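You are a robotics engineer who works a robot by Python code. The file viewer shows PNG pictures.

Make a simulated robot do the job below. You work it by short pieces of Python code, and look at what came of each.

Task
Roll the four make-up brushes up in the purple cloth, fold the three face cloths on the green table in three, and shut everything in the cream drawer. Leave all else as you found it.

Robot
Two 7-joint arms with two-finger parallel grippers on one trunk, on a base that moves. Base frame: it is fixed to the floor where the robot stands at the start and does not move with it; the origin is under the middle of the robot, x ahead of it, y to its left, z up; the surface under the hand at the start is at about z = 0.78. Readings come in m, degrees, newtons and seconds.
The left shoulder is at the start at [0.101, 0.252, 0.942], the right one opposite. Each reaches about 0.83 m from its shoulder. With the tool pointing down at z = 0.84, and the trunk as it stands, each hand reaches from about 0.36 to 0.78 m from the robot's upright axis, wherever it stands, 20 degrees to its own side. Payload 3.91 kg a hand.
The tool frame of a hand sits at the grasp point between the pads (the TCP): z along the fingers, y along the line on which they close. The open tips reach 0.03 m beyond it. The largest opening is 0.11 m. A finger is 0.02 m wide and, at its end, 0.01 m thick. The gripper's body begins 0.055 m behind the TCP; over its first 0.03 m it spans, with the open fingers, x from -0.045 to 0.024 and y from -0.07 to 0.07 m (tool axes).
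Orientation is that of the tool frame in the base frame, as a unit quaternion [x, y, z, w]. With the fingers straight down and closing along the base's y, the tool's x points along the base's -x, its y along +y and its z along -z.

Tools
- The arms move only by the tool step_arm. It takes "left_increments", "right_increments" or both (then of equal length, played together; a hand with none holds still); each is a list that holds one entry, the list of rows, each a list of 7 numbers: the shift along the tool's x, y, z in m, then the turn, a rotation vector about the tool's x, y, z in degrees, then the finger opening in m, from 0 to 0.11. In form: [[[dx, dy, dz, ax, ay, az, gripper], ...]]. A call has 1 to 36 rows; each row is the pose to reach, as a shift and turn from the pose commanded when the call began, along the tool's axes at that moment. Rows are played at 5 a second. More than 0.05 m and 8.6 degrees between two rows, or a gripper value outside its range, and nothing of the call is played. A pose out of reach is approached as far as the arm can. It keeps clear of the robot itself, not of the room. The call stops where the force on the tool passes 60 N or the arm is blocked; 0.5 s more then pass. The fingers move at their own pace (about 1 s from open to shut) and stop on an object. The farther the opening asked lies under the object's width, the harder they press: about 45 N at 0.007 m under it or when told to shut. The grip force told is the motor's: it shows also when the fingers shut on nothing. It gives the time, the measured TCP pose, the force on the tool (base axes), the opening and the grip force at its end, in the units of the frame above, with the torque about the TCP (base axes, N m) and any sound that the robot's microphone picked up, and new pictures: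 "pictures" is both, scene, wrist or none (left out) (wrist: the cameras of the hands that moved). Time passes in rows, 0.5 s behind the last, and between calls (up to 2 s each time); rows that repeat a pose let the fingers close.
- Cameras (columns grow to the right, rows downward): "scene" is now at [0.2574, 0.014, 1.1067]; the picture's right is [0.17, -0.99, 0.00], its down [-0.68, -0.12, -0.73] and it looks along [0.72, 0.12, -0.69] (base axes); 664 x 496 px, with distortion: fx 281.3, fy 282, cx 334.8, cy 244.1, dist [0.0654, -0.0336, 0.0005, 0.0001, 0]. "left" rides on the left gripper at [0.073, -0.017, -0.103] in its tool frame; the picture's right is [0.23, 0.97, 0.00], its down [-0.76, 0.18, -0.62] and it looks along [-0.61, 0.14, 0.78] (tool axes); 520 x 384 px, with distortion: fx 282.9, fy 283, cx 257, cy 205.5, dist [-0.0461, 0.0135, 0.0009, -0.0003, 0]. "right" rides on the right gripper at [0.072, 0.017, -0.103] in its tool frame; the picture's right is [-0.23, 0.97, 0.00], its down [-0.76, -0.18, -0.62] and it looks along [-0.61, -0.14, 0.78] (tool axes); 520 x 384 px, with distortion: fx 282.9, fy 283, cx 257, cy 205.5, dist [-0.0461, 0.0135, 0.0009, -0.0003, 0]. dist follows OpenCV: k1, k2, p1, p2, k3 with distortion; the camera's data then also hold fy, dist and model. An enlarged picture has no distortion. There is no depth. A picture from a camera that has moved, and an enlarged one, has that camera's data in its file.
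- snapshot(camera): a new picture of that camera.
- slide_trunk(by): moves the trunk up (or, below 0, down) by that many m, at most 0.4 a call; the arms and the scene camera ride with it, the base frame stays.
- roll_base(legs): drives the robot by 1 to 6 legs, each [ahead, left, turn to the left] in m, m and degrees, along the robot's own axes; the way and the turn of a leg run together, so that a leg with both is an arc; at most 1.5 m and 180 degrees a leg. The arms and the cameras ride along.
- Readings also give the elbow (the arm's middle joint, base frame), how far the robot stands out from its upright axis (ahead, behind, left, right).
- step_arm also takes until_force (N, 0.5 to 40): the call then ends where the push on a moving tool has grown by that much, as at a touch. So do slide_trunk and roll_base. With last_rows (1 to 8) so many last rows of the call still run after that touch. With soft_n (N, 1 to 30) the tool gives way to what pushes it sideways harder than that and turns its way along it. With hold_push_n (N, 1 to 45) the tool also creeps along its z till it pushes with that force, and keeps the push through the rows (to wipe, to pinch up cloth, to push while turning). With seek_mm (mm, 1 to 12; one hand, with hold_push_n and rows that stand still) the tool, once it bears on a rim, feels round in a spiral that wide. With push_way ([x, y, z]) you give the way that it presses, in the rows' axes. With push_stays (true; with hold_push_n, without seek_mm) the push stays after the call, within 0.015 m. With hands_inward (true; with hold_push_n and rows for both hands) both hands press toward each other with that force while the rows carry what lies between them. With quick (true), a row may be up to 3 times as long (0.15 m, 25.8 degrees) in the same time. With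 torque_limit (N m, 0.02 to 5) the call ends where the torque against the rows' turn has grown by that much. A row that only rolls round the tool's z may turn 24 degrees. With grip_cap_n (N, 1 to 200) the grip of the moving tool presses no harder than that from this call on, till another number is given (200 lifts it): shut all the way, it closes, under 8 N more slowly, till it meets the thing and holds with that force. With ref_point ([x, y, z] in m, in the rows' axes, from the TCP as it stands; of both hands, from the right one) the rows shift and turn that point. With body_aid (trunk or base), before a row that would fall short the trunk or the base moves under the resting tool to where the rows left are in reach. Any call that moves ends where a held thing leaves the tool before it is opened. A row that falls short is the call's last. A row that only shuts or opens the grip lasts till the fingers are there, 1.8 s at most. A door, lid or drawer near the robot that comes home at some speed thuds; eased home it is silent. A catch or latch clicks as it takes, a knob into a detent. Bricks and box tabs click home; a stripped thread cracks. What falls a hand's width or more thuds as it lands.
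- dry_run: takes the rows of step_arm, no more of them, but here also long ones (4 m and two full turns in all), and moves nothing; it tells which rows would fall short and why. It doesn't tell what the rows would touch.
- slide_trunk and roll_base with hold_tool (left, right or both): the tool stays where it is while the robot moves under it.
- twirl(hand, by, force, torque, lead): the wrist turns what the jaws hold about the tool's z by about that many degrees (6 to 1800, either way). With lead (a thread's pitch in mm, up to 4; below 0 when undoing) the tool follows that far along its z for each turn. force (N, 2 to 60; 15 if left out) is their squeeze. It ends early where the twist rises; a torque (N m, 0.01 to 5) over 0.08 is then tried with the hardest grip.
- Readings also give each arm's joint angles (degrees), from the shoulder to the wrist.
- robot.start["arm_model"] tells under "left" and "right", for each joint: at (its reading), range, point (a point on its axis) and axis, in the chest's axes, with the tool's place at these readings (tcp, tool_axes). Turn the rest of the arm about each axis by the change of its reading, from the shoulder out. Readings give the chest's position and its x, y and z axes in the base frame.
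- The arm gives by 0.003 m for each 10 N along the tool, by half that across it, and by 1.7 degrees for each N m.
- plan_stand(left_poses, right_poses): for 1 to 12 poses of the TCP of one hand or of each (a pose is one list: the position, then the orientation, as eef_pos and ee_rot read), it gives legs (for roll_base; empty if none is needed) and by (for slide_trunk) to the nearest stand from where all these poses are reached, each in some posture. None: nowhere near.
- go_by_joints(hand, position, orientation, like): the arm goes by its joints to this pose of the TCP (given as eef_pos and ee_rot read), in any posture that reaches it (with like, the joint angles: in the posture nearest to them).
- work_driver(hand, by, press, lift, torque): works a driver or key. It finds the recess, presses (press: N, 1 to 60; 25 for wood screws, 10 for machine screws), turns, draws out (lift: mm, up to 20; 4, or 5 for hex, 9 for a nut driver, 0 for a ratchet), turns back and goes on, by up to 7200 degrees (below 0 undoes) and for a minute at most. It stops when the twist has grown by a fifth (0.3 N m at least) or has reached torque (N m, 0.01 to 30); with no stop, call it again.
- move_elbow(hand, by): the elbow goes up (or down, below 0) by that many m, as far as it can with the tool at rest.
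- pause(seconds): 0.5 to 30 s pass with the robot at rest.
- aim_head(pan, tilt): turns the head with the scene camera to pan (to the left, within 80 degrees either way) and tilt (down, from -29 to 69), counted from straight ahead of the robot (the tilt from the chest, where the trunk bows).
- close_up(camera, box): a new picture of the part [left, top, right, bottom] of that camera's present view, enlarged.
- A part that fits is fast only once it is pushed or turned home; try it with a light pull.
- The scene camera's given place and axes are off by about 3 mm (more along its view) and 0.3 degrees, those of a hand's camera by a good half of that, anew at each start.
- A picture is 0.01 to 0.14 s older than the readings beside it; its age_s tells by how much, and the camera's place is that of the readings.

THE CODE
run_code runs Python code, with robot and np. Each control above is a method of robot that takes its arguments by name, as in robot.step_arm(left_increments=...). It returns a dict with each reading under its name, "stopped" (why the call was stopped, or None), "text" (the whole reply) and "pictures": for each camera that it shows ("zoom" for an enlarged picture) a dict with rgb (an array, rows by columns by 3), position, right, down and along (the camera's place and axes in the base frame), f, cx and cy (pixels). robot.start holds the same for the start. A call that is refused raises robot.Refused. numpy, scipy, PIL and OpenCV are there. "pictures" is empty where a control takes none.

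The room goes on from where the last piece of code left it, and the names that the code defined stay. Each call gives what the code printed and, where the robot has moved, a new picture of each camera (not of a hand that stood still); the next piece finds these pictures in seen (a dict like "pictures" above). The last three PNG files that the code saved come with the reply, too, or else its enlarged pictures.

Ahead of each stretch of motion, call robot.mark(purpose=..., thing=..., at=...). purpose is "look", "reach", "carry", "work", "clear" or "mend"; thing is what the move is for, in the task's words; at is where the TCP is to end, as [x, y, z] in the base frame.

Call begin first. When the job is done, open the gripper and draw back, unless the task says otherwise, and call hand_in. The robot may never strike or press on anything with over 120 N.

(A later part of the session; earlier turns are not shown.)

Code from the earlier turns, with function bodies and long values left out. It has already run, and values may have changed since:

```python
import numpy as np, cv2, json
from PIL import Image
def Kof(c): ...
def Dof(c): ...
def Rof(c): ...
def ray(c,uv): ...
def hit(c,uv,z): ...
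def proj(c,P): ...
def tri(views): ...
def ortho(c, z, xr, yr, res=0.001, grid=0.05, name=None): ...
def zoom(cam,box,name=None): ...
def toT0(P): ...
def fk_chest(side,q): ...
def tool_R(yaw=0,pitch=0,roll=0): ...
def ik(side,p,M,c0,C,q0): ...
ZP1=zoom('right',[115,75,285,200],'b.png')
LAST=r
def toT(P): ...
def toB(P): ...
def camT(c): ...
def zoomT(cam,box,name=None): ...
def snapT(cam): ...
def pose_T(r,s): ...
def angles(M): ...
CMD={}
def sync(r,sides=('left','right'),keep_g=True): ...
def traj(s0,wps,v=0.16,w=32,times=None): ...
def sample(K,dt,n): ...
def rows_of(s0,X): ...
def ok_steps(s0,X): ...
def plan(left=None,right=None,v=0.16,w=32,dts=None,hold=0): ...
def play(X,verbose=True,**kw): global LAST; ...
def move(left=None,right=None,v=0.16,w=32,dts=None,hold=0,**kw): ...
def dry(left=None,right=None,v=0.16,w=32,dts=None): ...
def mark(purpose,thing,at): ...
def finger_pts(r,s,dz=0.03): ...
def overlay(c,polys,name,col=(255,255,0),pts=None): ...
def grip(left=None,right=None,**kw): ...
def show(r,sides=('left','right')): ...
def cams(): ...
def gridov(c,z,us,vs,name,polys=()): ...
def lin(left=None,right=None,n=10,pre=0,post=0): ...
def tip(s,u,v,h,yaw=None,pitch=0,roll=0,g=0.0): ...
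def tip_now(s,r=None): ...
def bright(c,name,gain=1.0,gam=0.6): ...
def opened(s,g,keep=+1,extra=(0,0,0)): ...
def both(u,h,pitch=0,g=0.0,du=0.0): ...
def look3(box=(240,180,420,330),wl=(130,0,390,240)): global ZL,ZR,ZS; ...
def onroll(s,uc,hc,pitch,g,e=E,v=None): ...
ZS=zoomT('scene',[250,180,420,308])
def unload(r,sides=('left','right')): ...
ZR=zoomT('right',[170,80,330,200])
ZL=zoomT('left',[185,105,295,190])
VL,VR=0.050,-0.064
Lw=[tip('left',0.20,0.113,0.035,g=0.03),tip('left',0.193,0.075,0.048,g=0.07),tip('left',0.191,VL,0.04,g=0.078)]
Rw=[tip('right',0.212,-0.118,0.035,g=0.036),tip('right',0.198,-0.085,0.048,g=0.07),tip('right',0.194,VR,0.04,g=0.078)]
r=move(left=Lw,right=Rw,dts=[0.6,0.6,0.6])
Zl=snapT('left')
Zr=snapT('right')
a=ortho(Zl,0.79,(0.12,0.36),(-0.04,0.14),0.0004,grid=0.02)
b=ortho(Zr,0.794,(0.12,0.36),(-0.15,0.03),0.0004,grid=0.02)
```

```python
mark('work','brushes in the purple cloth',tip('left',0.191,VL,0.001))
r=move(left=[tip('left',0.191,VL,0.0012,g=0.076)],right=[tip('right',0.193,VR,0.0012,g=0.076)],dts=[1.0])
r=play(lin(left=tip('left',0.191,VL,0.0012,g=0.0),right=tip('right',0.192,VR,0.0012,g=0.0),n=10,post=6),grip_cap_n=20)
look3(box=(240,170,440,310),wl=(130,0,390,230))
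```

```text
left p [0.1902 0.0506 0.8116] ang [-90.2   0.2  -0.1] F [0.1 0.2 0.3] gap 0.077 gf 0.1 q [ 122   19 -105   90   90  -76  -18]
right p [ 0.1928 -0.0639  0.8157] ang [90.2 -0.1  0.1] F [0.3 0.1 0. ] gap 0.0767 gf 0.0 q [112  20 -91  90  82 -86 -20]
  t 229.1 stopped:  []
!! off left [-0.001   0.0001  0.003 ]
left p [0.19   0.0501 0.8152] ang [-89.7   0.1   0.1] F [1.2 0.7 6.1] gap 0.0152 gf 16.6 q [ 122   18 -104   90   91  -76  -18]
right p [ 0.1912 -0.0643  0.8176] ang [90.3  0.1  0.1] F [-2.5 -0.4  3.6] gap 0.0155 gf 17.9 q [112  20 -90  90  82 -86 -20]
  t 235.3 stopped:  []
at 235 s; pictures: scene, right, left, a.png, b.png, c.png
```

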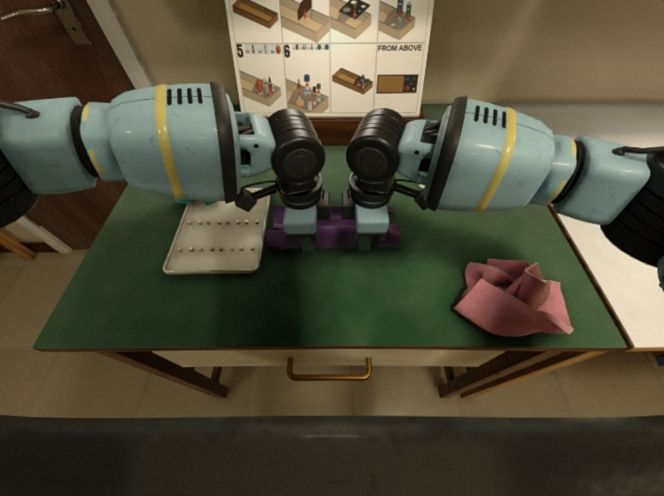

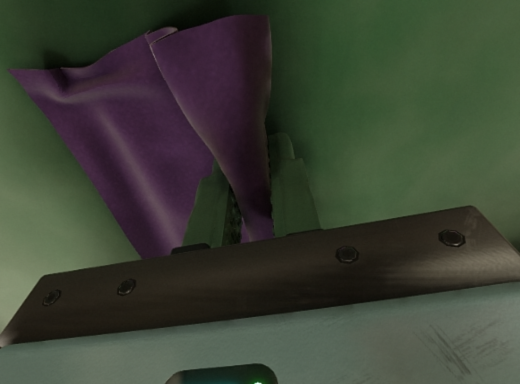

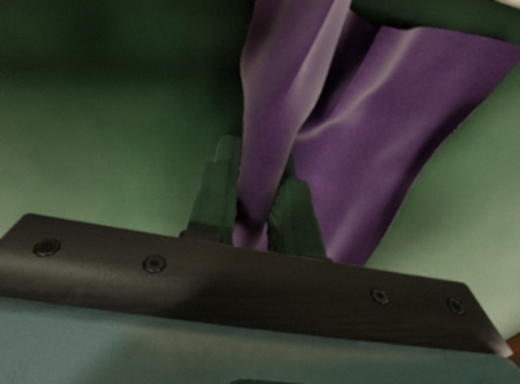

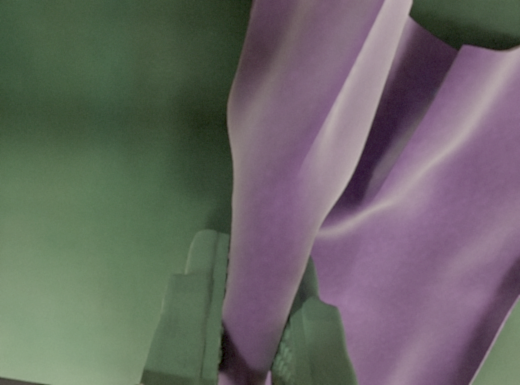

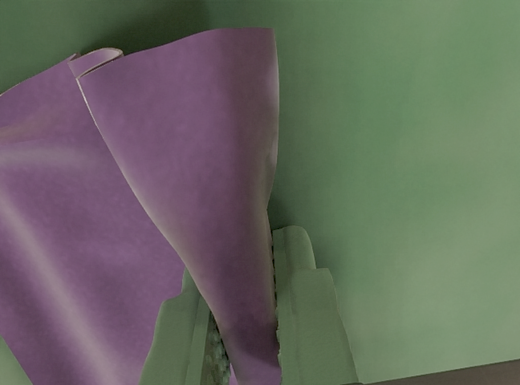

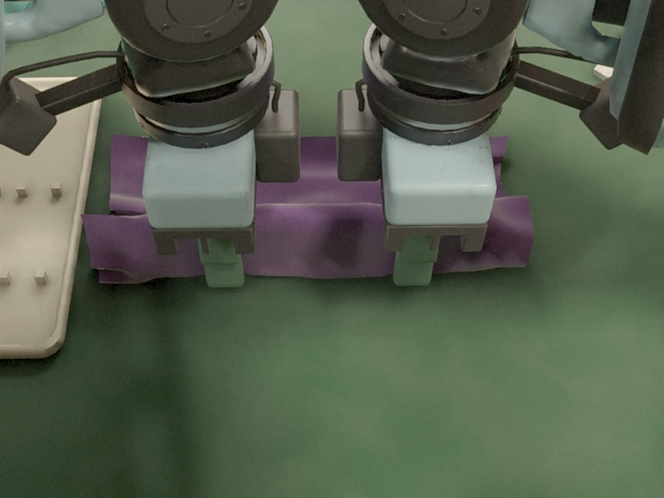

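```python
P=[(0.196,0.04,4),(0.225,0.10,20),(0.30,0.115,42)]
Lw=[tip('left',u,VL,h,pitch=p) for u,h,p in P];Rw=[tip('right',u+0.001,VR,h,pitch=p) for u,h,p in P]
mark('work','brushes in the purple cloth',Lw[-1])
r=move(left=Lw,right=Rw,dts=[0.8,0.8,1.0])
look3(box=(240,140,440,290),wl=(100,0,420,240))
```

```text
left p [0.2795 0.0503 0.9178] ang [-89.9  42.    0.1] F [ 1.8 -0.3  0.2] gap 0.015 gf 17.6 q [ 133   20 -109  101   54  -70    2]
right p [ 0.2802 -0.0646  0.9211] ang [90.3 42.   0.2] F [-1.7  0.5 -1.8] gap 0.0151 gf 17.1 q [121  22 -94 101  48 -79  -7]
  t 238.5 stopped:  []
at 239 s; pictures: scene, right, left, a.png, b.png, c.png
```

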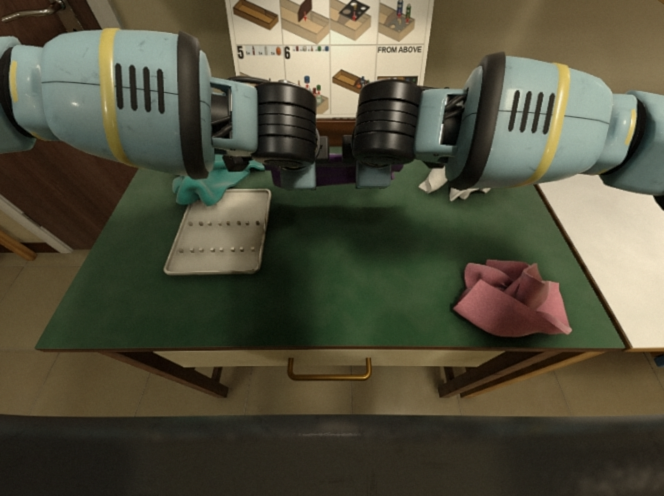

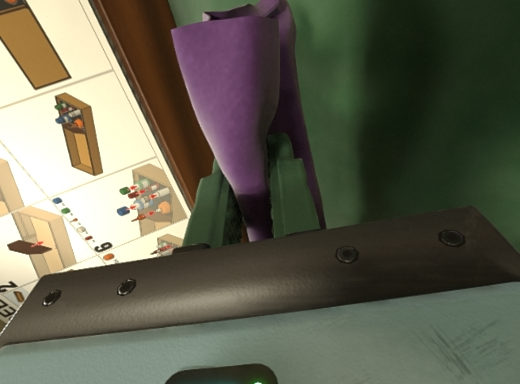

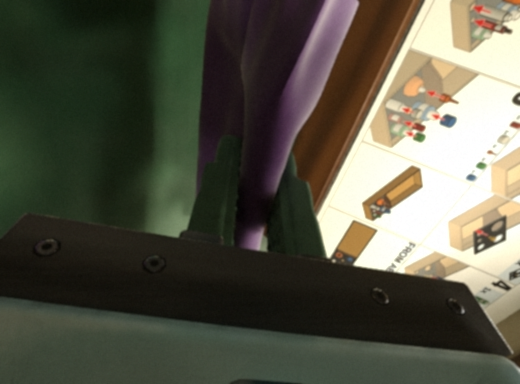

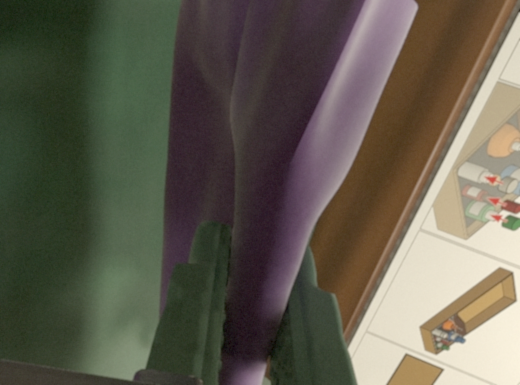

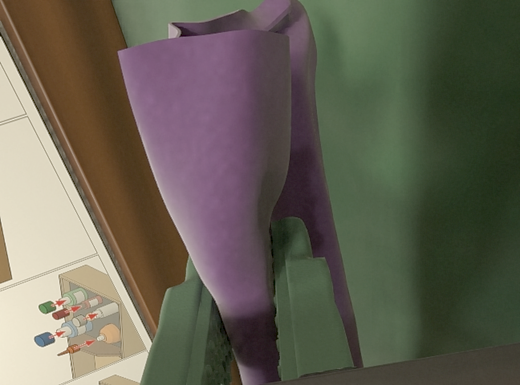

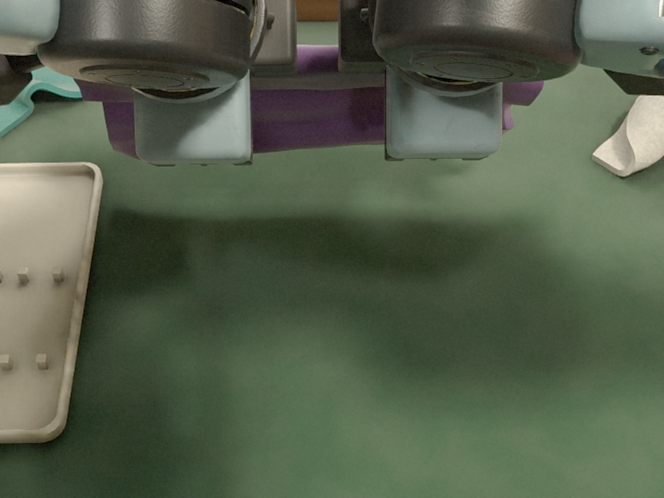

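```python
P=[(0.352,0.095,44),(0.385,0.062,46),(0.43,0.032,48),(0.464,0.0165,48)]
Lw=[tip('left',u,VL,h,pitch=p) for u,h,p in P];Rw=[tip('right',u+0.001,VR,h,pitch=p) for u,h,p in P]
rr=dry(left=Lw,right=Rw)
if 'every row' in rr['text']:
    mark('work','brushes in the purple cloth',Lw[-1])
    r=move(left=Lw,right=Rw,dts=[0.7,0.6,0.7,0.9])
    look3(box=(250,120,420,245),wl=(60,0,460,240))
```

```text
9 rows; every row is in reach
left p [0.441  0.0523 0.8165] ang [-89.7  47.8   0.2] F [1.2 3.  0.1] gap 0.015 gf 17.4 q [ 116    4 -111   50   51  -45  -16]
right p [ 0.443  -0.0644  0.8205] ang [90.3 47.8  0.2] F [-1.  -2.9 -1. ] gap 0.0151 gf 17.9 q [110   5 -96  49  42 -49 -24]
  t 242.2 stopped:  []
at 242 s; pictures: scene, right, left, a.png, b.png, c.png
```

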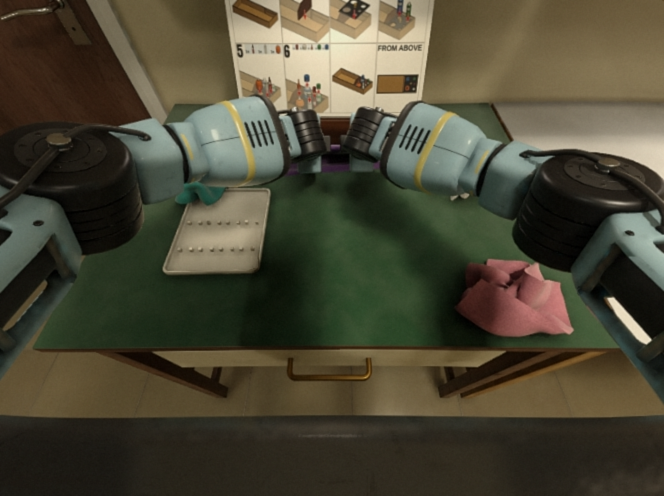

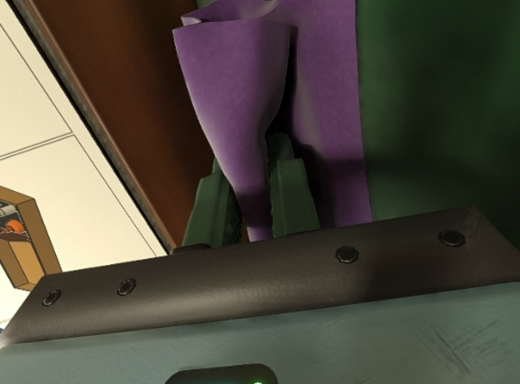

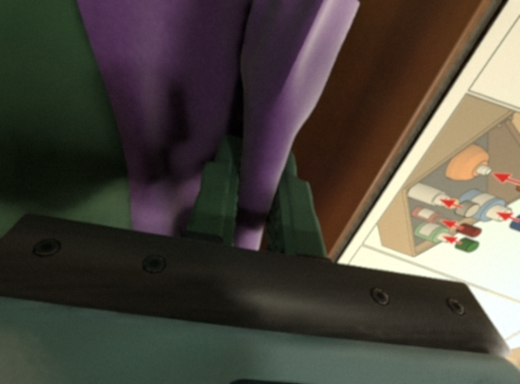

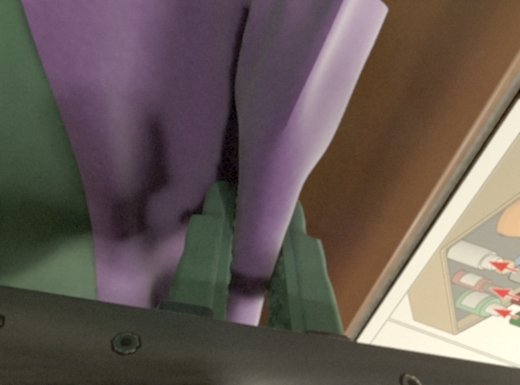

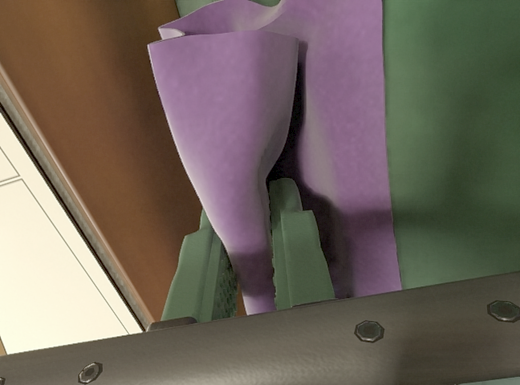

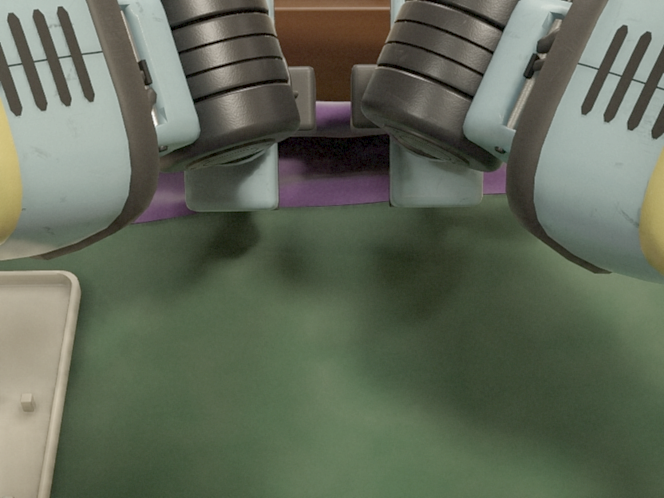

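```python
for s in CMD: CMD[s][6]=0.015
Lo=opened('left',0.05,(-1,0,0));Ro=opened('right',0.05,(-1,0,0))
def sh(x,d,**k):
    y=np.array(x,float).copy();y[:3]+=np.array(d)
    for n,i in (('yaw',3),('pitch',4),('roll',5),('g',6)):
        if n in k: y[i]=k[n]
    return y
mark('clear','brushes in the purple cloth',sh(Lo,(-0.1,0.04,0.07)))
r=move(left=[Lo,sh(Lo,(-0.045,0,0.006)),sh(Lo,(-0.08,0.005,0.03),pitch=42),tip('left',0.30,0.13,0.10,pitch=20,g=0.06)],right=[Ro,sh(Ro,(-0.045,0,0.006)),sh(Ro,(-0.08,-0.005,0.03),pitch=42),tip('right',0.27,-0.17,0.12,pitch=15,g=0.05)],dts=[0.8,0.8,0.5,1.2])
look3(box=(260,125,410,205),wl=(60,0,460,240))
```

```text
left p [0.289  0.1311 0.9087] ang [-89.9  20.1  -0.3] F [0.  0.  0.1] gap 0.0602 gf 0.0 q [ 133   28 -106   90   82  -70  -25]
right p [ 0.2621 -0.1705  0.9336] ang [90.1 15.  -0.1] F [ 0.2  0.4 -0.4] gap 0.0497 gf 0.1 q [124  34 -88  94  80 -86 -30]
  t 246.1 stopped:  []
at 246 s; pictures: scene, right, left, a.png, b.png, c.png
```

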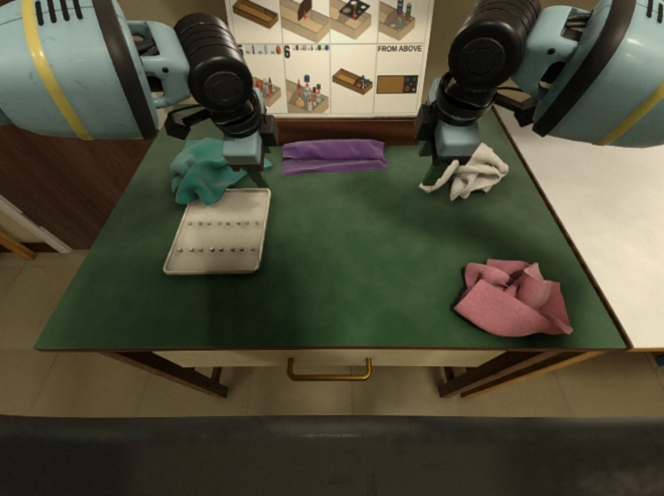

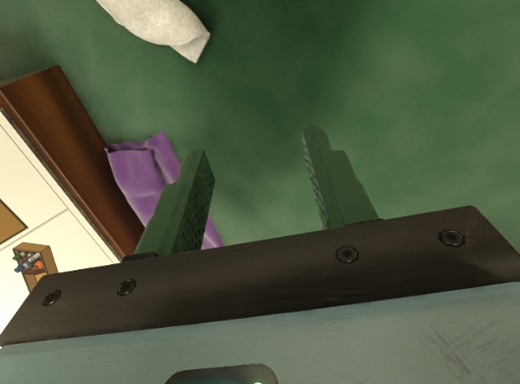

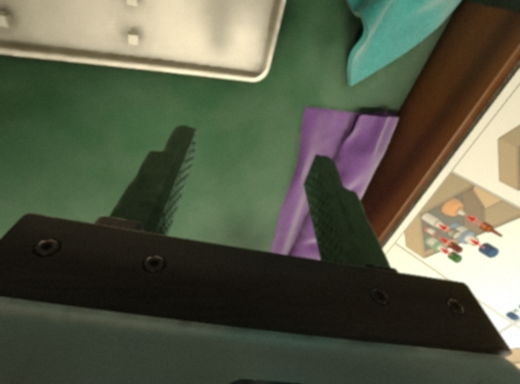

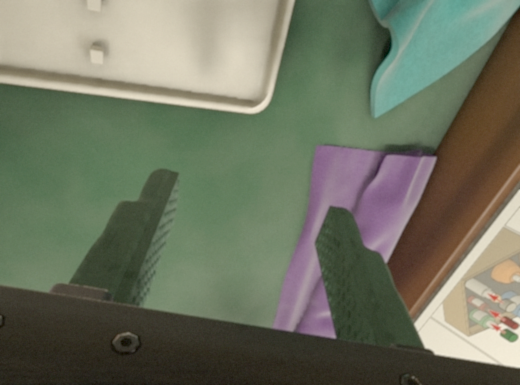

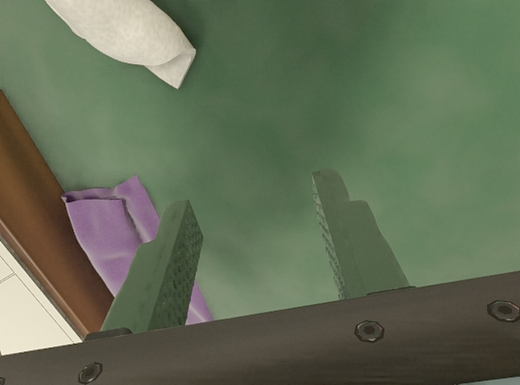

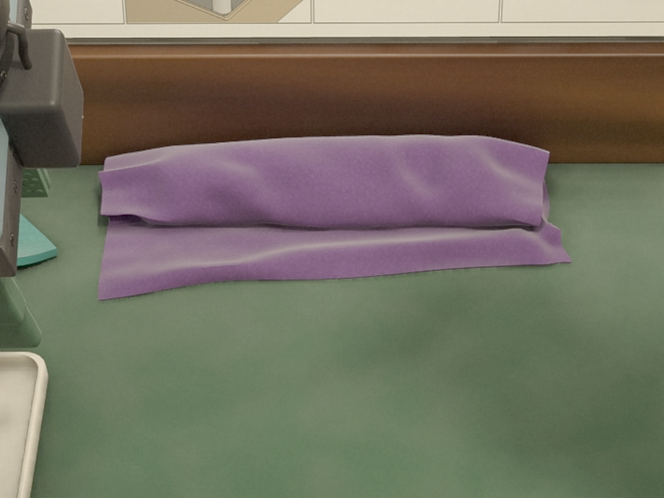

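```python
def ob(c,z,ur,vr,res,grid=0.02,gam=0.65):
    return (np.clip((ortho(c,z,ur,vr,res,grid=grid)/255.)**gam,0,1)*255).astype(np.uint8)
Image.fromarray(ob(ZS,0.788,(0.36,0.56),(-0.17,0.17),0.0004)).save('a.png')
print(tri([(ZS,(99,299)),(ZL,(316,146))]),tri([(ZS,(105,157)),(ZL,(437,156))]),tri([(ZS,(571,262)),(ZR,(135,176))]),tri([(ZS,(549,152)),(ZR,(61,196))]))
print(hit(ZS,(80,163),0.78),hit(ZS,(620,163),0.78))
ZP=zoomT('scene',[440,240,590,350]);bright(ZP,'b.png',1,0.75)
ZW=zoomT('scene',[410,130,520,212]);bright(ZW,'c.png',1,0.8)
```

```text
(array([0.3911, 0.121 , 0.7773]), array([0.0039, 0.0039])) (array([0.5077, 0.1275, 0.7832]), array([0.0031, 0.0031])) (array([ 0.426 , -0.1404,  0.7759]), array([0.0012, 0.0012])) (array([ 0.5076, -0.1344,  0.7882]), array([0.0017, 0.0017]))
[0.5117 0.1429 0.78  ] [ 0.5114 -0.1779  0.78  ]
at 246 s; pictures: a.png, b.png, c.png
```

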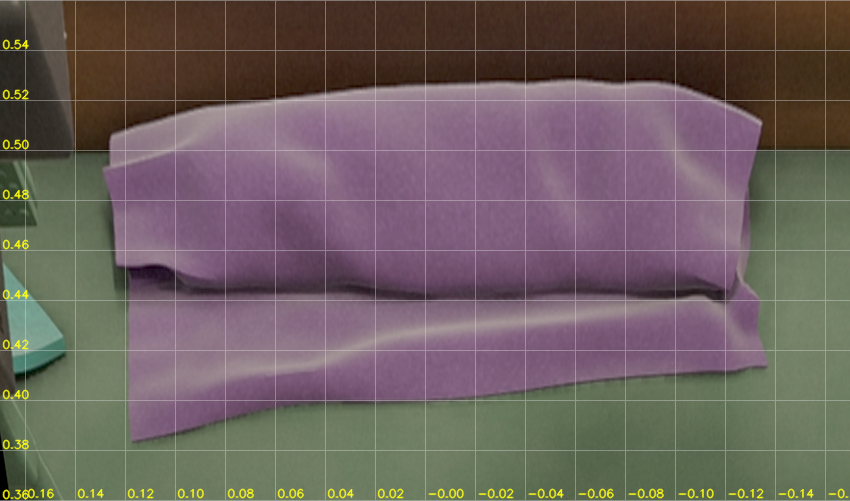

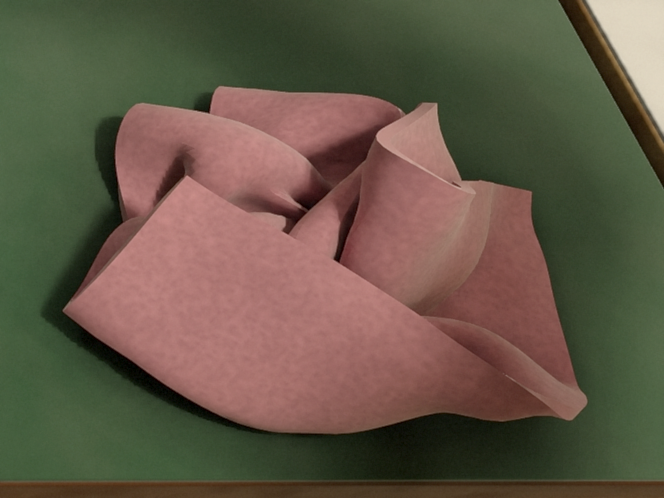

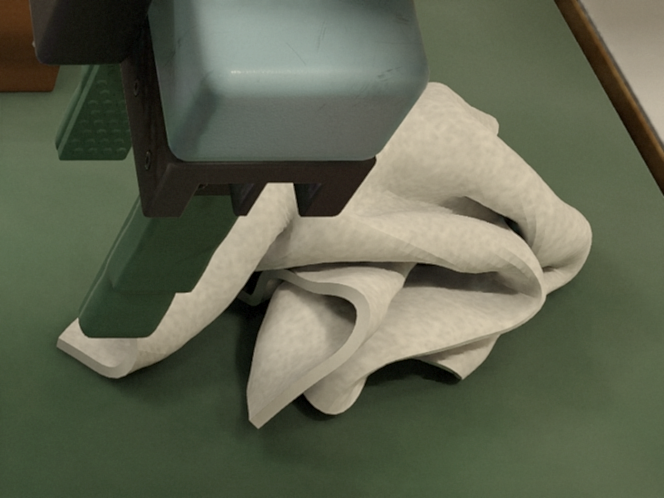

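```python
VL,VR=0.048,-0.068
Lw=[tip('left',0.42,0.07,0.075,pitch=40),tip('left',0.492,VL,0.048,pitch=48)]
Rw=[tip('right',0.41,-0.095,0.08,pitch=40),tip('right',0.492,VR,0.048,pitch=48)]
rr=dry(left=Lw+[tip('left',0.492,VL,0.022,pitch=48)],right=Rw+[tip('right',0.492,VR,0.022,pitch=48)])
if 'every row' in rr['text']:
    mark('reach','brushes in the purple cloth',Lw[-1])
    r=move(left=Lw,right=Rw,dts=[1.2,0.9])
    look3(box=(270,120,400,210),wl=(60,0,460,240))
    a=ob(snapT('left'),0.795,(0.38,0.56),(-0.02,0.16),0.0004);b=ob(snapT('right'),0.799,(0.38,0.56),(-0.18,0.0),0.0004);Image.fromarray(np.hstack([a,b])).save('c.png')
```

```text
11 rows; every row is in reach
left p [0.4687 0.0496 0.8484] ang [-90.1  48.1   0.2] F [-0.1  0.   0.2] gap 0.0085 gf 0.1 q [ 117   -2 -109   37   60  -42  -29]
right p [ 0.4696 -0.0681  0.8531] ang [90.4 47.9  0.3] F [ 0.2  0.3 -0.3] gap 0.0 gf 34.7 q [112   0 -93  37  49 -47 -35]
  t 248.7 stopped:  []
at 249 s; pictures: scene, right, left, a.png, b.png, c.png
```

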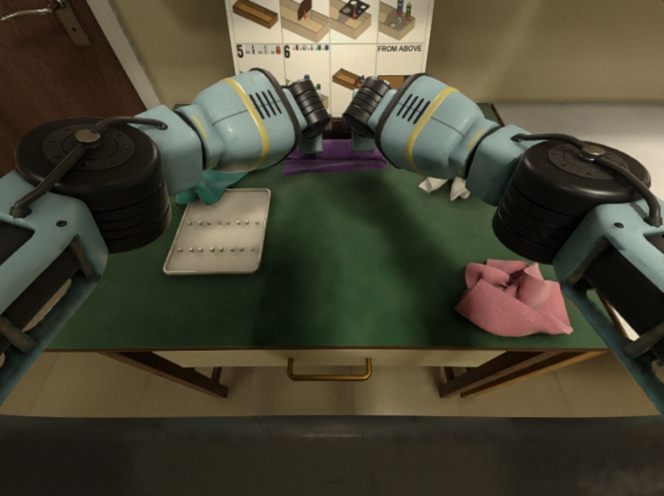

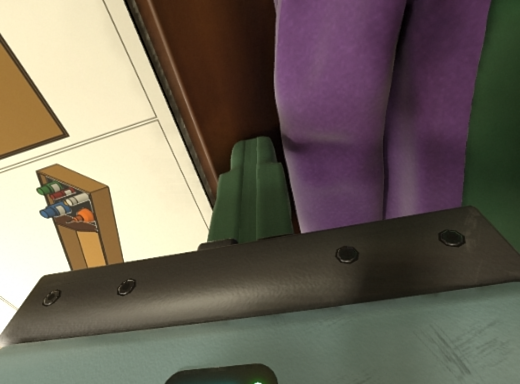

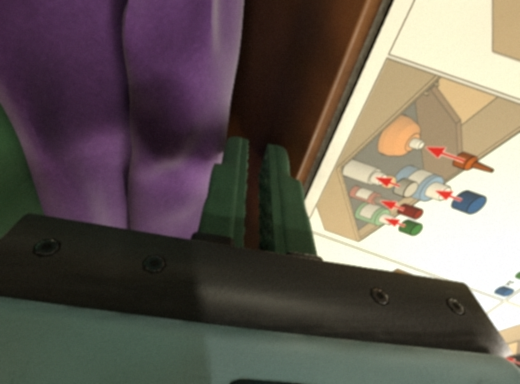

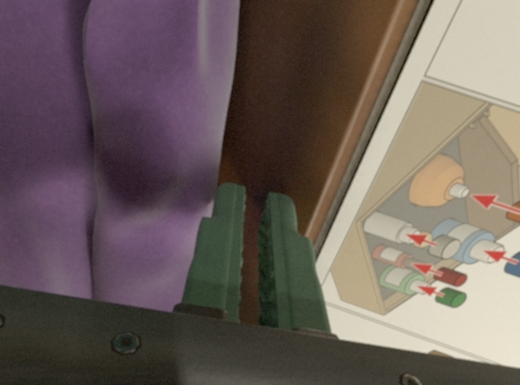

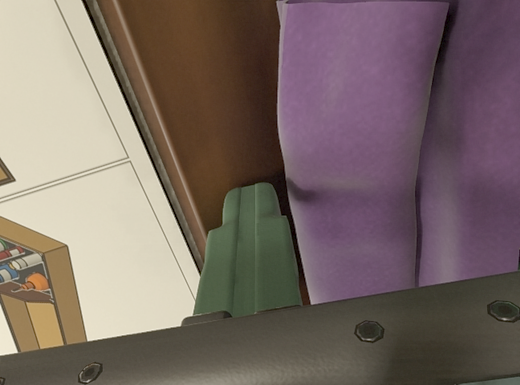

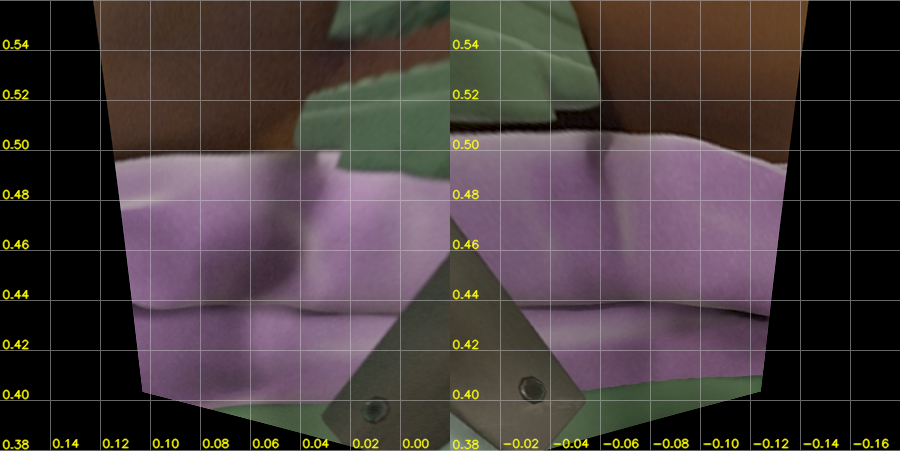

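```python
mark('work','brushes in the purple cloth',tip('left',0.41,VL,0.025,pitch=48))
r=move(left=[tip('left',0.492,VL,0.018,pitch=48)],right=[tip('right',0.493,VR,0.018,pitch=48)],dts=[1.6],until_force=2)
print(tip_now('left'),tip_now('right'))
```

```text
left p [0.4691 0.0494 0.8258] ang [-90.  48.   0.] F [ 0.2  0.3 -0.2] gap 0.001 gf 0.1 q [ 114   -3 -109   33   59  -40  -30]
right p [ 0.4707 -0.0686  0.8292] ang [90.5 48.   0.4] F [-0.   0.4 -0.3] gap 0.0 gf 34.5 q [110  -2 -93  33  48 -44 -36]
  t 250.9 stopped: stopped in row 7 (left hand): the force on the tool changed by as much as was asked; the commanded pose now li []
[0.4914 0.0494 0.0247] [ 0.4929 -0.0685  0.0236]
at 251 s; pictures: scene, right, left
```

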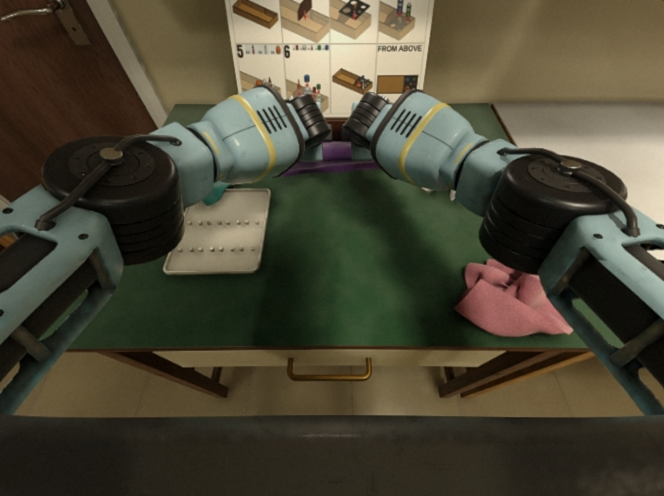

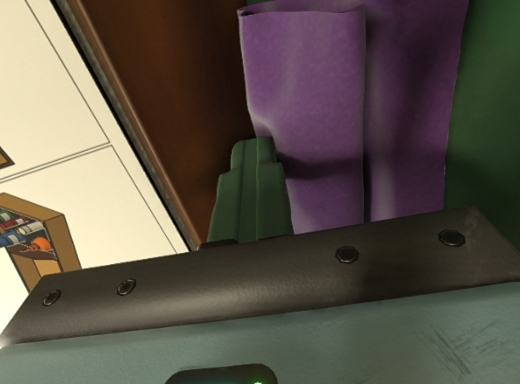

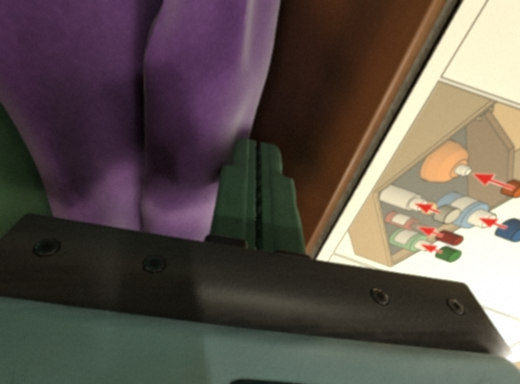

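```python
Lw=[tip('left',0.484,VL,0.0212,pitch=48),tip('left',0.412,VL,0.0205,pitch=44)]
Rw=[tip('right',0.485,VR,0.0202,pitch=48),tip('right',0.413,VR,0.0195,pitch=44)]
r=move(left=Lw,right=Rw,dts=[0.5,1.9])
look3(box=(270,130,400,220),wl=(60,0,460,240))
a=ob(snapT('left'),0.795,(0.34,0.52),(-0.02,0.16),0.0004);b=ob(snapT('right'),0.799,(0.34,0.52),(-0.18,0.0),0.0004);Image.fromarray(np.hstack([a,b])).save('b.png')
```

```text
left p [0.3912 0.0476 0.823 ] ang [-90.1  44.1   0. ] F [0.3 0.5 0. ] gap 0.001 gf 0.0 q [ 120   10 -112   67   51  -52   -9]
right p [ 0.3922 -0.0677  0.8261] ang [90.1 44.   0.1] F [ 0.1  0.3 -0.4] gap 0.0 gf 35.5 q [110  13 -94  68  41 -60 -19]
  t 254.2 stopped:  []
at 254 s; pictures: scene, right, left, a.png, c.png, b.png
```

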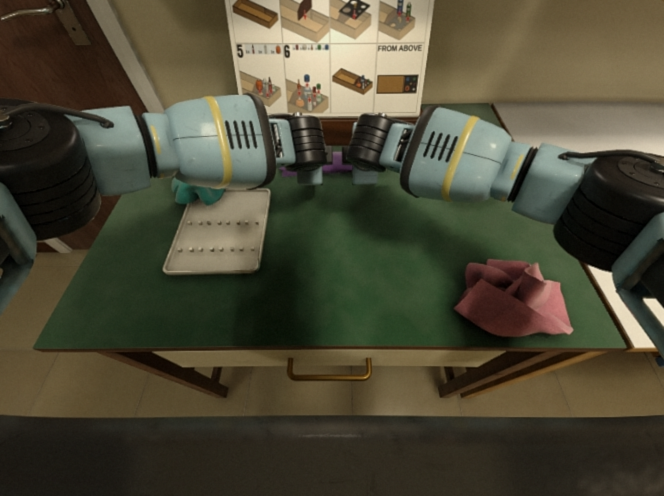

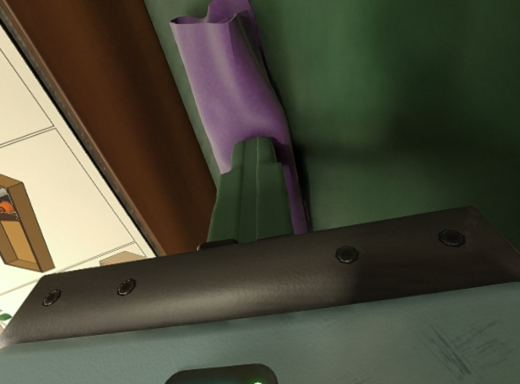

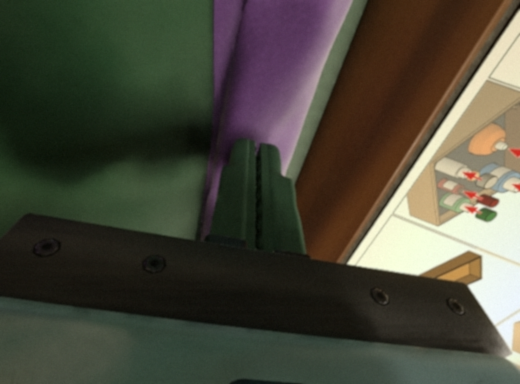

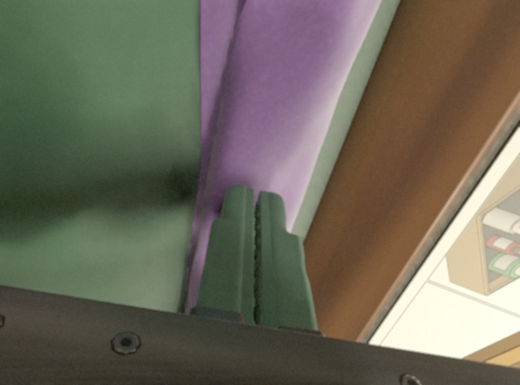

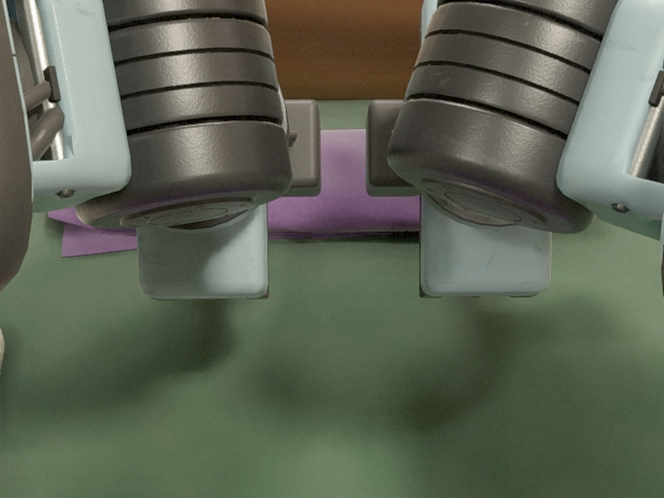

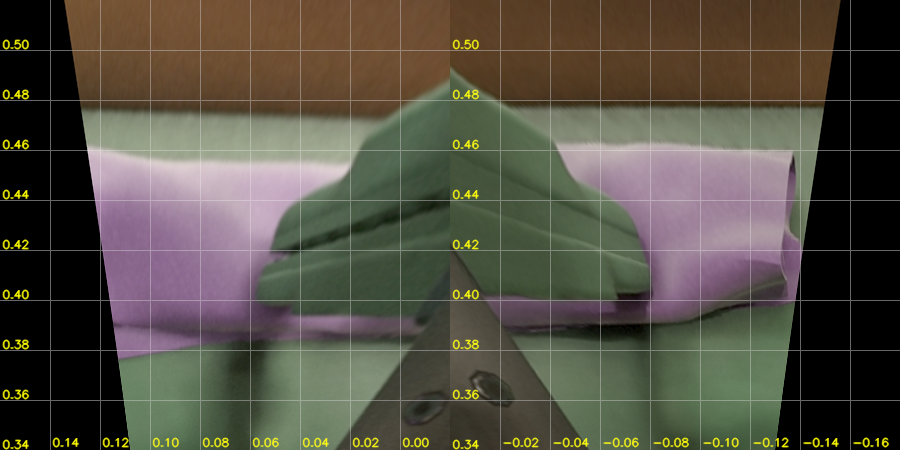

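```python
P=[(0.414,0.036,42),(0.446,0.038,40),(0.455,0.0205,40),(0.448,0.0198,40),(0.385,0.0192,36)]
Lw=[tip('left',u,VL,h,pitch=p) for u,h,p in P];Rw=[tip('right',u+0.004,VR,h-0.001,pitch=p) for u,h,p in P]
mark('work','brushes in the purple cloth',Lw[-1])
r=move(left=Lw,right=Rw,dts=[0.5,0.5,0.6,0.3,1.6])
mark('clear','brushes in the purple cloth',tip('left',0.25,0.2,0.14))
r=move(left=[tip('left',0.383,VL,0.045,pitch=34),tip('left',0.30,0.14,0.11,pitch=15,g=0.03),tip('left',0.24,0.22,0.15,g=0.04)],right=[tip('right',0.387,VR,0.045,pitch=34),tip('right',0.27,-0.17,0.13,pitch=15,g=0.03),tip('right',0.15,-0.27,0.17,g=0.04)],dts=[0.5,0.9,1.0])
ZS=zoomT('scene',[260,135,410,215]);bright(ZS,'a.png')
Image.fromarray(ob(ZS,0.788,(0.30,0.50),(-0.17,0.17),0.0004)).save('b.png')
```

```text
left p [0.3672 0.0476 0.8245] ang [-89.9  36.1   0.1] F [-0.5  0.2  0.8] gap 0.0009 gf 0.0 q [ 121   11 -109   70   60  -57  -16]
right p [ 0.3706 -0.0674  0.8281] ang [90.3 36.3  0.3] F [0.3 0.3 0.4] gap 0.0 gf 34.4 q [111  13 -93  69  50 -64 -24]
  t 258.1 stopped:  []
left p [0.2392 0.219  0.9607] ang [-90.    0.1  -0.2] F [-0.2  0.4  0. ] gap 0.041 gf 0.1 q [ 136   39 -100   88  102  -89  -41]
right p [ 0.1499 -0.2697  0.9848] ang [90.3  0.4  0.3] F [ 0.1  0.4 -0.2] gap 0.0411 gf 0.1 q [ 127   53  -80  110   98 -102  -33]
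  t 261.5 stopped:  []
at 262 s; pictures: scene, right, left, a.png, b.png
```

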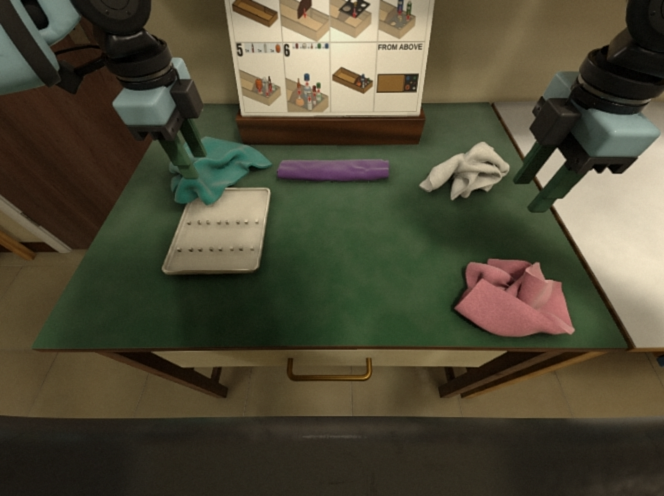

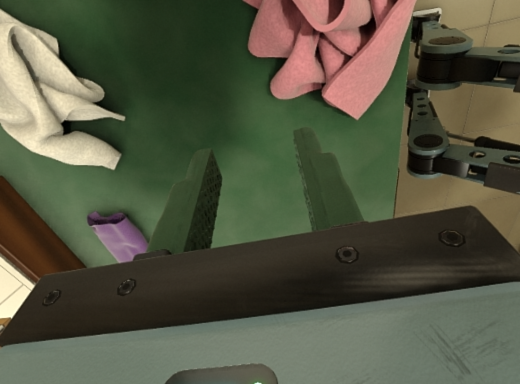

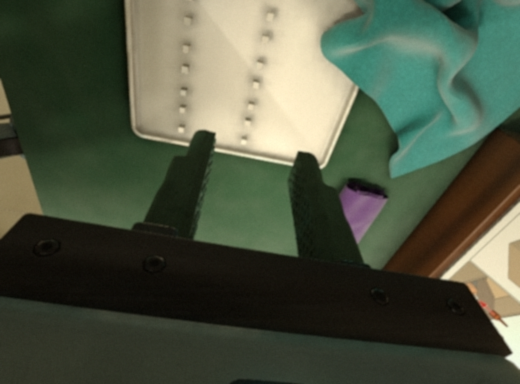

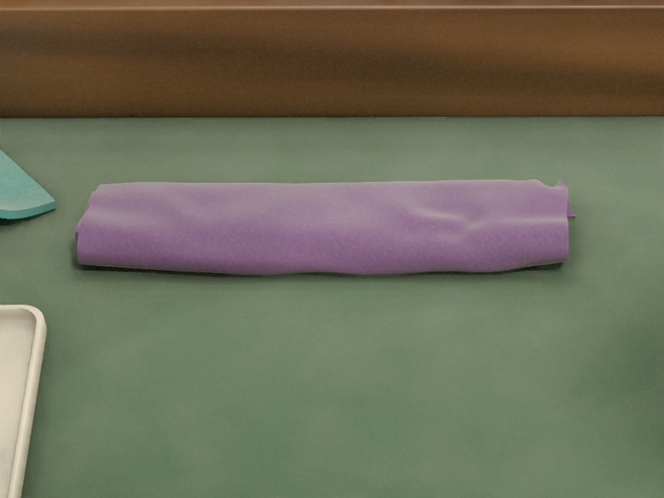

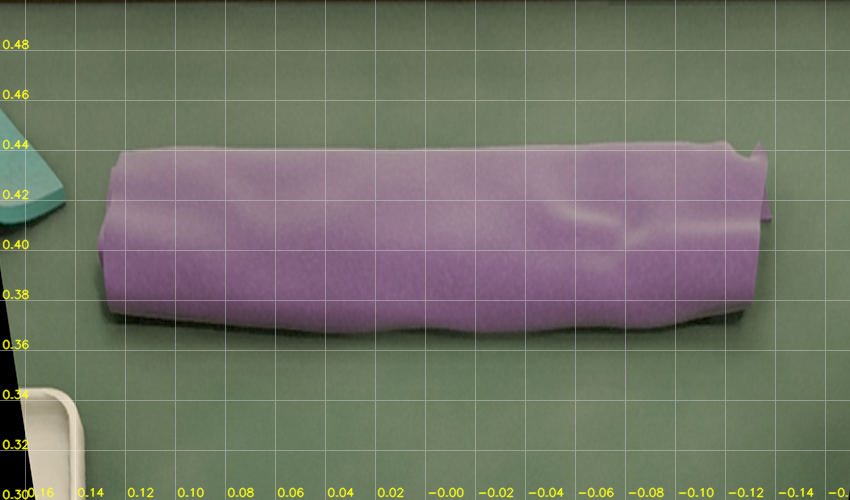

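```python
bright(zoomT('right',[75,195,155,255]),'a.png',1.2,0.55)
bright(zoomT('left',[325,165,405,225]),'b.png',1.2,0.55)
Zleg=zoomT('right',[370,0,520,220]);bright(Zleg,'c.png',1.1,0.6)
R5=snapT('right');S5=snapT('scene')
for p in [(412,15),(440,12),(408,88),(420,55),(410,165)]: print(p,[hit(R5,p,z).round(3).tolist() for z in (0.0,0.2,0.45)])
print(LAST['text'])
```

```text
(412, 15) [[-0.339, -0.157, 0.0], [-0.252, -0.192, 0.2], [-0.144, -0.234, 0.45]]
(440, 12) [[-0.427, -0.147, 0.0], [-0.324, -0.183, 0.2], [-0.196, -0.228, 0.45]]
(408, 88) [[-0.346, 0.082, 0.0], [-0.258, 0.003, 0.2], [-0.148, -0.094, 0.45]]
(420, 55) [[-0.378, -0.027, 0.0], [-0.284, -0.085, 0.2], [-0.167, -0.158, 0.45]]
(410, 165) [[-0.387, 0.432, 0.0], [-0.291, 0.289, 0.2], [-0.172, 0.111, 0.45]]
time_s: 261.5
left_eef_pos: [0.6978, 0.3289, 0.9607]
left_ee_rot: [0.637, 0.771, 0.0, 0.002]
left_force: [-0.3, 0.4, 0.0]
left_wrist_torque: [-0.05, -0.05, 0.01]
left_finger_gap: 0.041
left_finger_force: 0.1
left_joint angles: [136.2, 38.8, -100.2, 88.3, 101.6, -89.4, -41.3]
left_elbow: [0.436, 0.495, 1.146]
right_eef_pos: [0.7022, -0.1679, 0.9848]
right_ee_rot: [0.772, -0.635, 0.0, -0.004]
right_force: [0.0, 0.4, -0.2]
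right_wrist_torque: [-0.06, -0.01, 0.0]
right_finger_gap: 0.0411
right_finger_force: 0.1
right_joint angles: [126.7, 53.1, -80.1, 109.5, 97.9, -101.9, -32.9]
right_elbow: [0.5631, -0.4359, 1.105]
left joints allow a turn about the tool's z of: [130.0, -220.0]
right joints allow a turn about the tool's z of: [200.0, -140.0]
trunk travel left (down, up): [-0.346, 0.169]
robot x, y, heading: [0.1766, 0.0, 10.7]
stands out: [0.62, 0.31, 0.51, 0.57]
chest position: [0.2353, 0.0114, 1.0894]
chest axes: [[0.8405, 0.1584, -0.5181], [-0.1852, 0.9827, 0.0], [0.5091, 0.0959, 0.8553]]
head pan, tilt: [0.1, 54.9]
at 262 s; pictures: a.png, b.png, c.png
```

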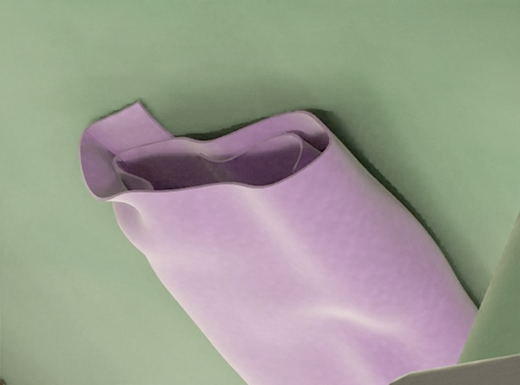

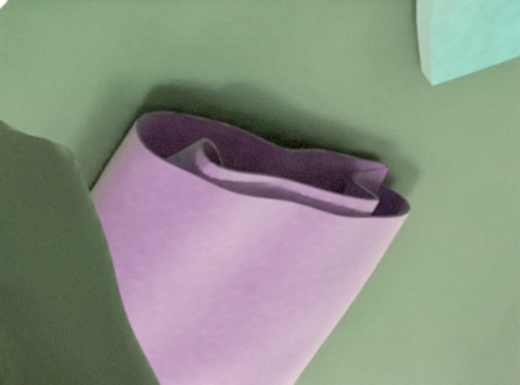

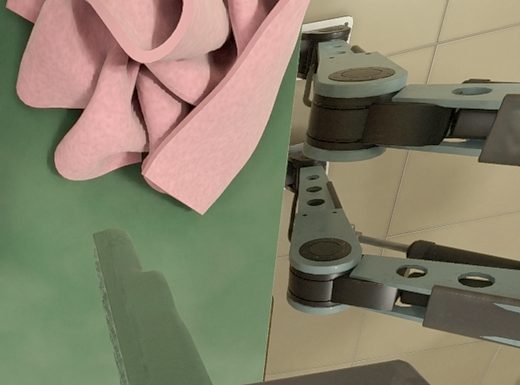

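```python
ZP=zoomT('scene',[445,245,585,350]);bright(ZP,'a.png',1,0.8)
ZPr=zoomT('right',[240,0,420,135]);bright(ZPr,'b.png',1,0.8)
ZP1T=camT(ZP1);bright(ZP1T,'c.png',1,0.8)
```

```text
at 262 s; pictures: a.png, b.png, c.png
```

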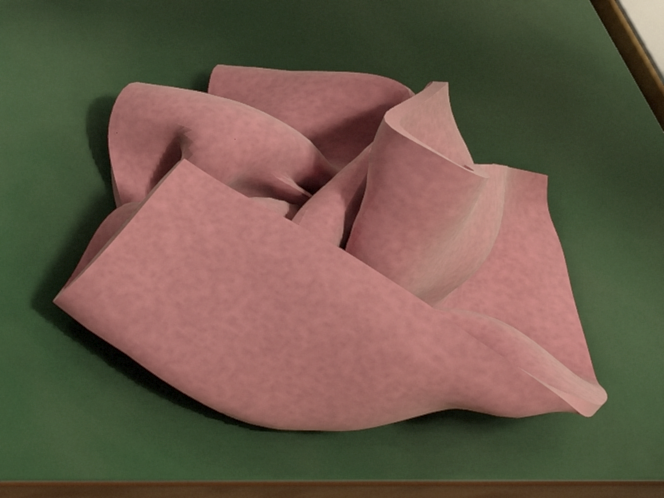

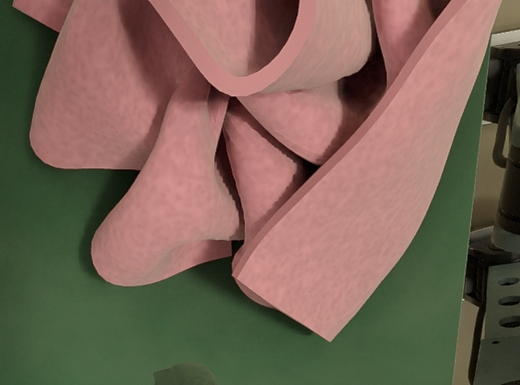

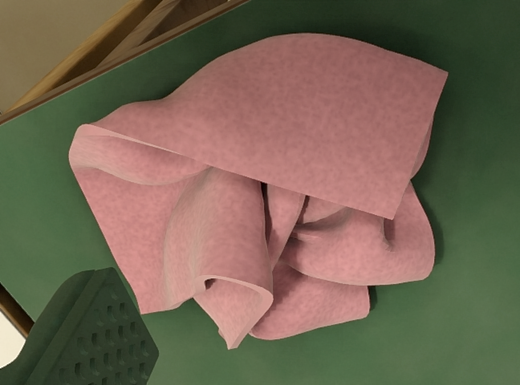

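```python
pA=tri([(ZP,(183,159)),(ZPr,(233,275))]);print('A',pA,tri([(ZP,(183,159)),(ZP1T,(393,219))]))
p2=tri([(ZP,(54,301)),(ZPr,(330,341))]);print('P2',p2,tri([(ZP,(54,301)),(ZP1T,(448,72))]))
pB=tri([(ZP,(547,176)),(ZP1T,(141,314))]);print('B',pB,hit(ZP,(547,176),0.784))
pF=tri([(ZP,(598,408)),(ZP1T,(78,130))]);print('F',pF)
print('C',tri([(ZP,(445,84)),(ZP1T,(232,349))]))
print('curl',tri([(ZP,(386,117)),(ZPr,(235,92))]))
print('edge near B',tri([(ZP,(474,168)),(ZP1T,(193,297))]))
print(np.linalg.norm(pA[0]-pF[0]),np.linalg.norm(pF[0]-pB[0]))
Image.fromarray(ob(ZP,0.785,(0.0,0.2),(-0.44,-0.18),0.0004)).save('a.png')
```

```text
A (array([ 0.0952, -0.2484,  0.8218]), array([0.0022, 0.0022])) (array([ 0.0958, -0.2494,  0.8185]), array([0.0028, 0.0028]))
P2 (array([ 0.0557, -0.2042,  0.7929]), array([0.0021, 0.0021])) (array([ 0.0554, -0.2047,  0.7905]), array([0.0029, 0.0029]))
B (array([ 0.1078, -0.4055,  0.782 ]), array([0.0033, 0.0033])) [ 0.1101 -0.4029  0.784 ]
F (array([ 0.0035, -0.3409,  0.8345]), array([0.0033, 0.0033]))
C (array([ 0.1289, -0.3558,  0.8146]), array([0.0024, 0.0024]))
curl (array([ 0.0955, -0.3048,  0.8491]), array([0.0031, 0.0031]))
edge near B (array([ 0.1014, -0.3634,  0.8013]), array([0.0029, 0.0029]))
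0.1307896299142022 0.13341810117477865
at 262 s; pictures: a.png
```

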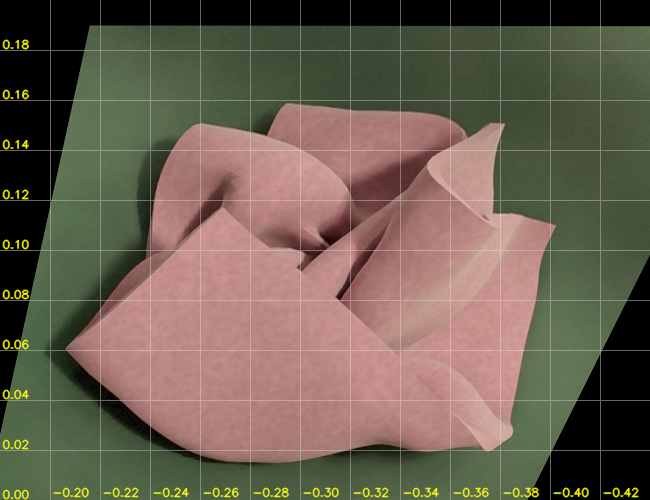

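```python
for roll in (-15,-25,-32):
    print(roll);dry(left=[tip('left',0.13,-0.02,0.14,roll=roll/2,g=0.033),tip('left',0.07,-0.225,0.075,roll=roll,g=0.033),tip('left',0.07,-0.247,0.012,roll=roll,g=0.033)],right=[tip('right',0.11,-0.36,0.15,yaw=55,g=0.033),tip('right',0.095,-0.392,0.09,yaw=28,roll=8,g=0.033),tip('right',0.095,-0.39,0.004,yaw=28,roll=8,g=0.033)])
```

```text
-15
20 rows; left hand would fall short: row 19, 20 (row 19: the arm would meet the robot's body; short by 0.008 m and 0.0 degrees; no clear posture reaches the last pose from here; it does with the base -0.071 m ahead and -0.071 to the left; it does with the tool turned by [-8.0, -12.0, 3.0] degrees about the base axes; with body_aid the robot looks for a place from which the rows are in reach)
-25
20 rows; every row is in reach
-32
20 rows; every row is in reach
at 262 s; pictures: scene
```

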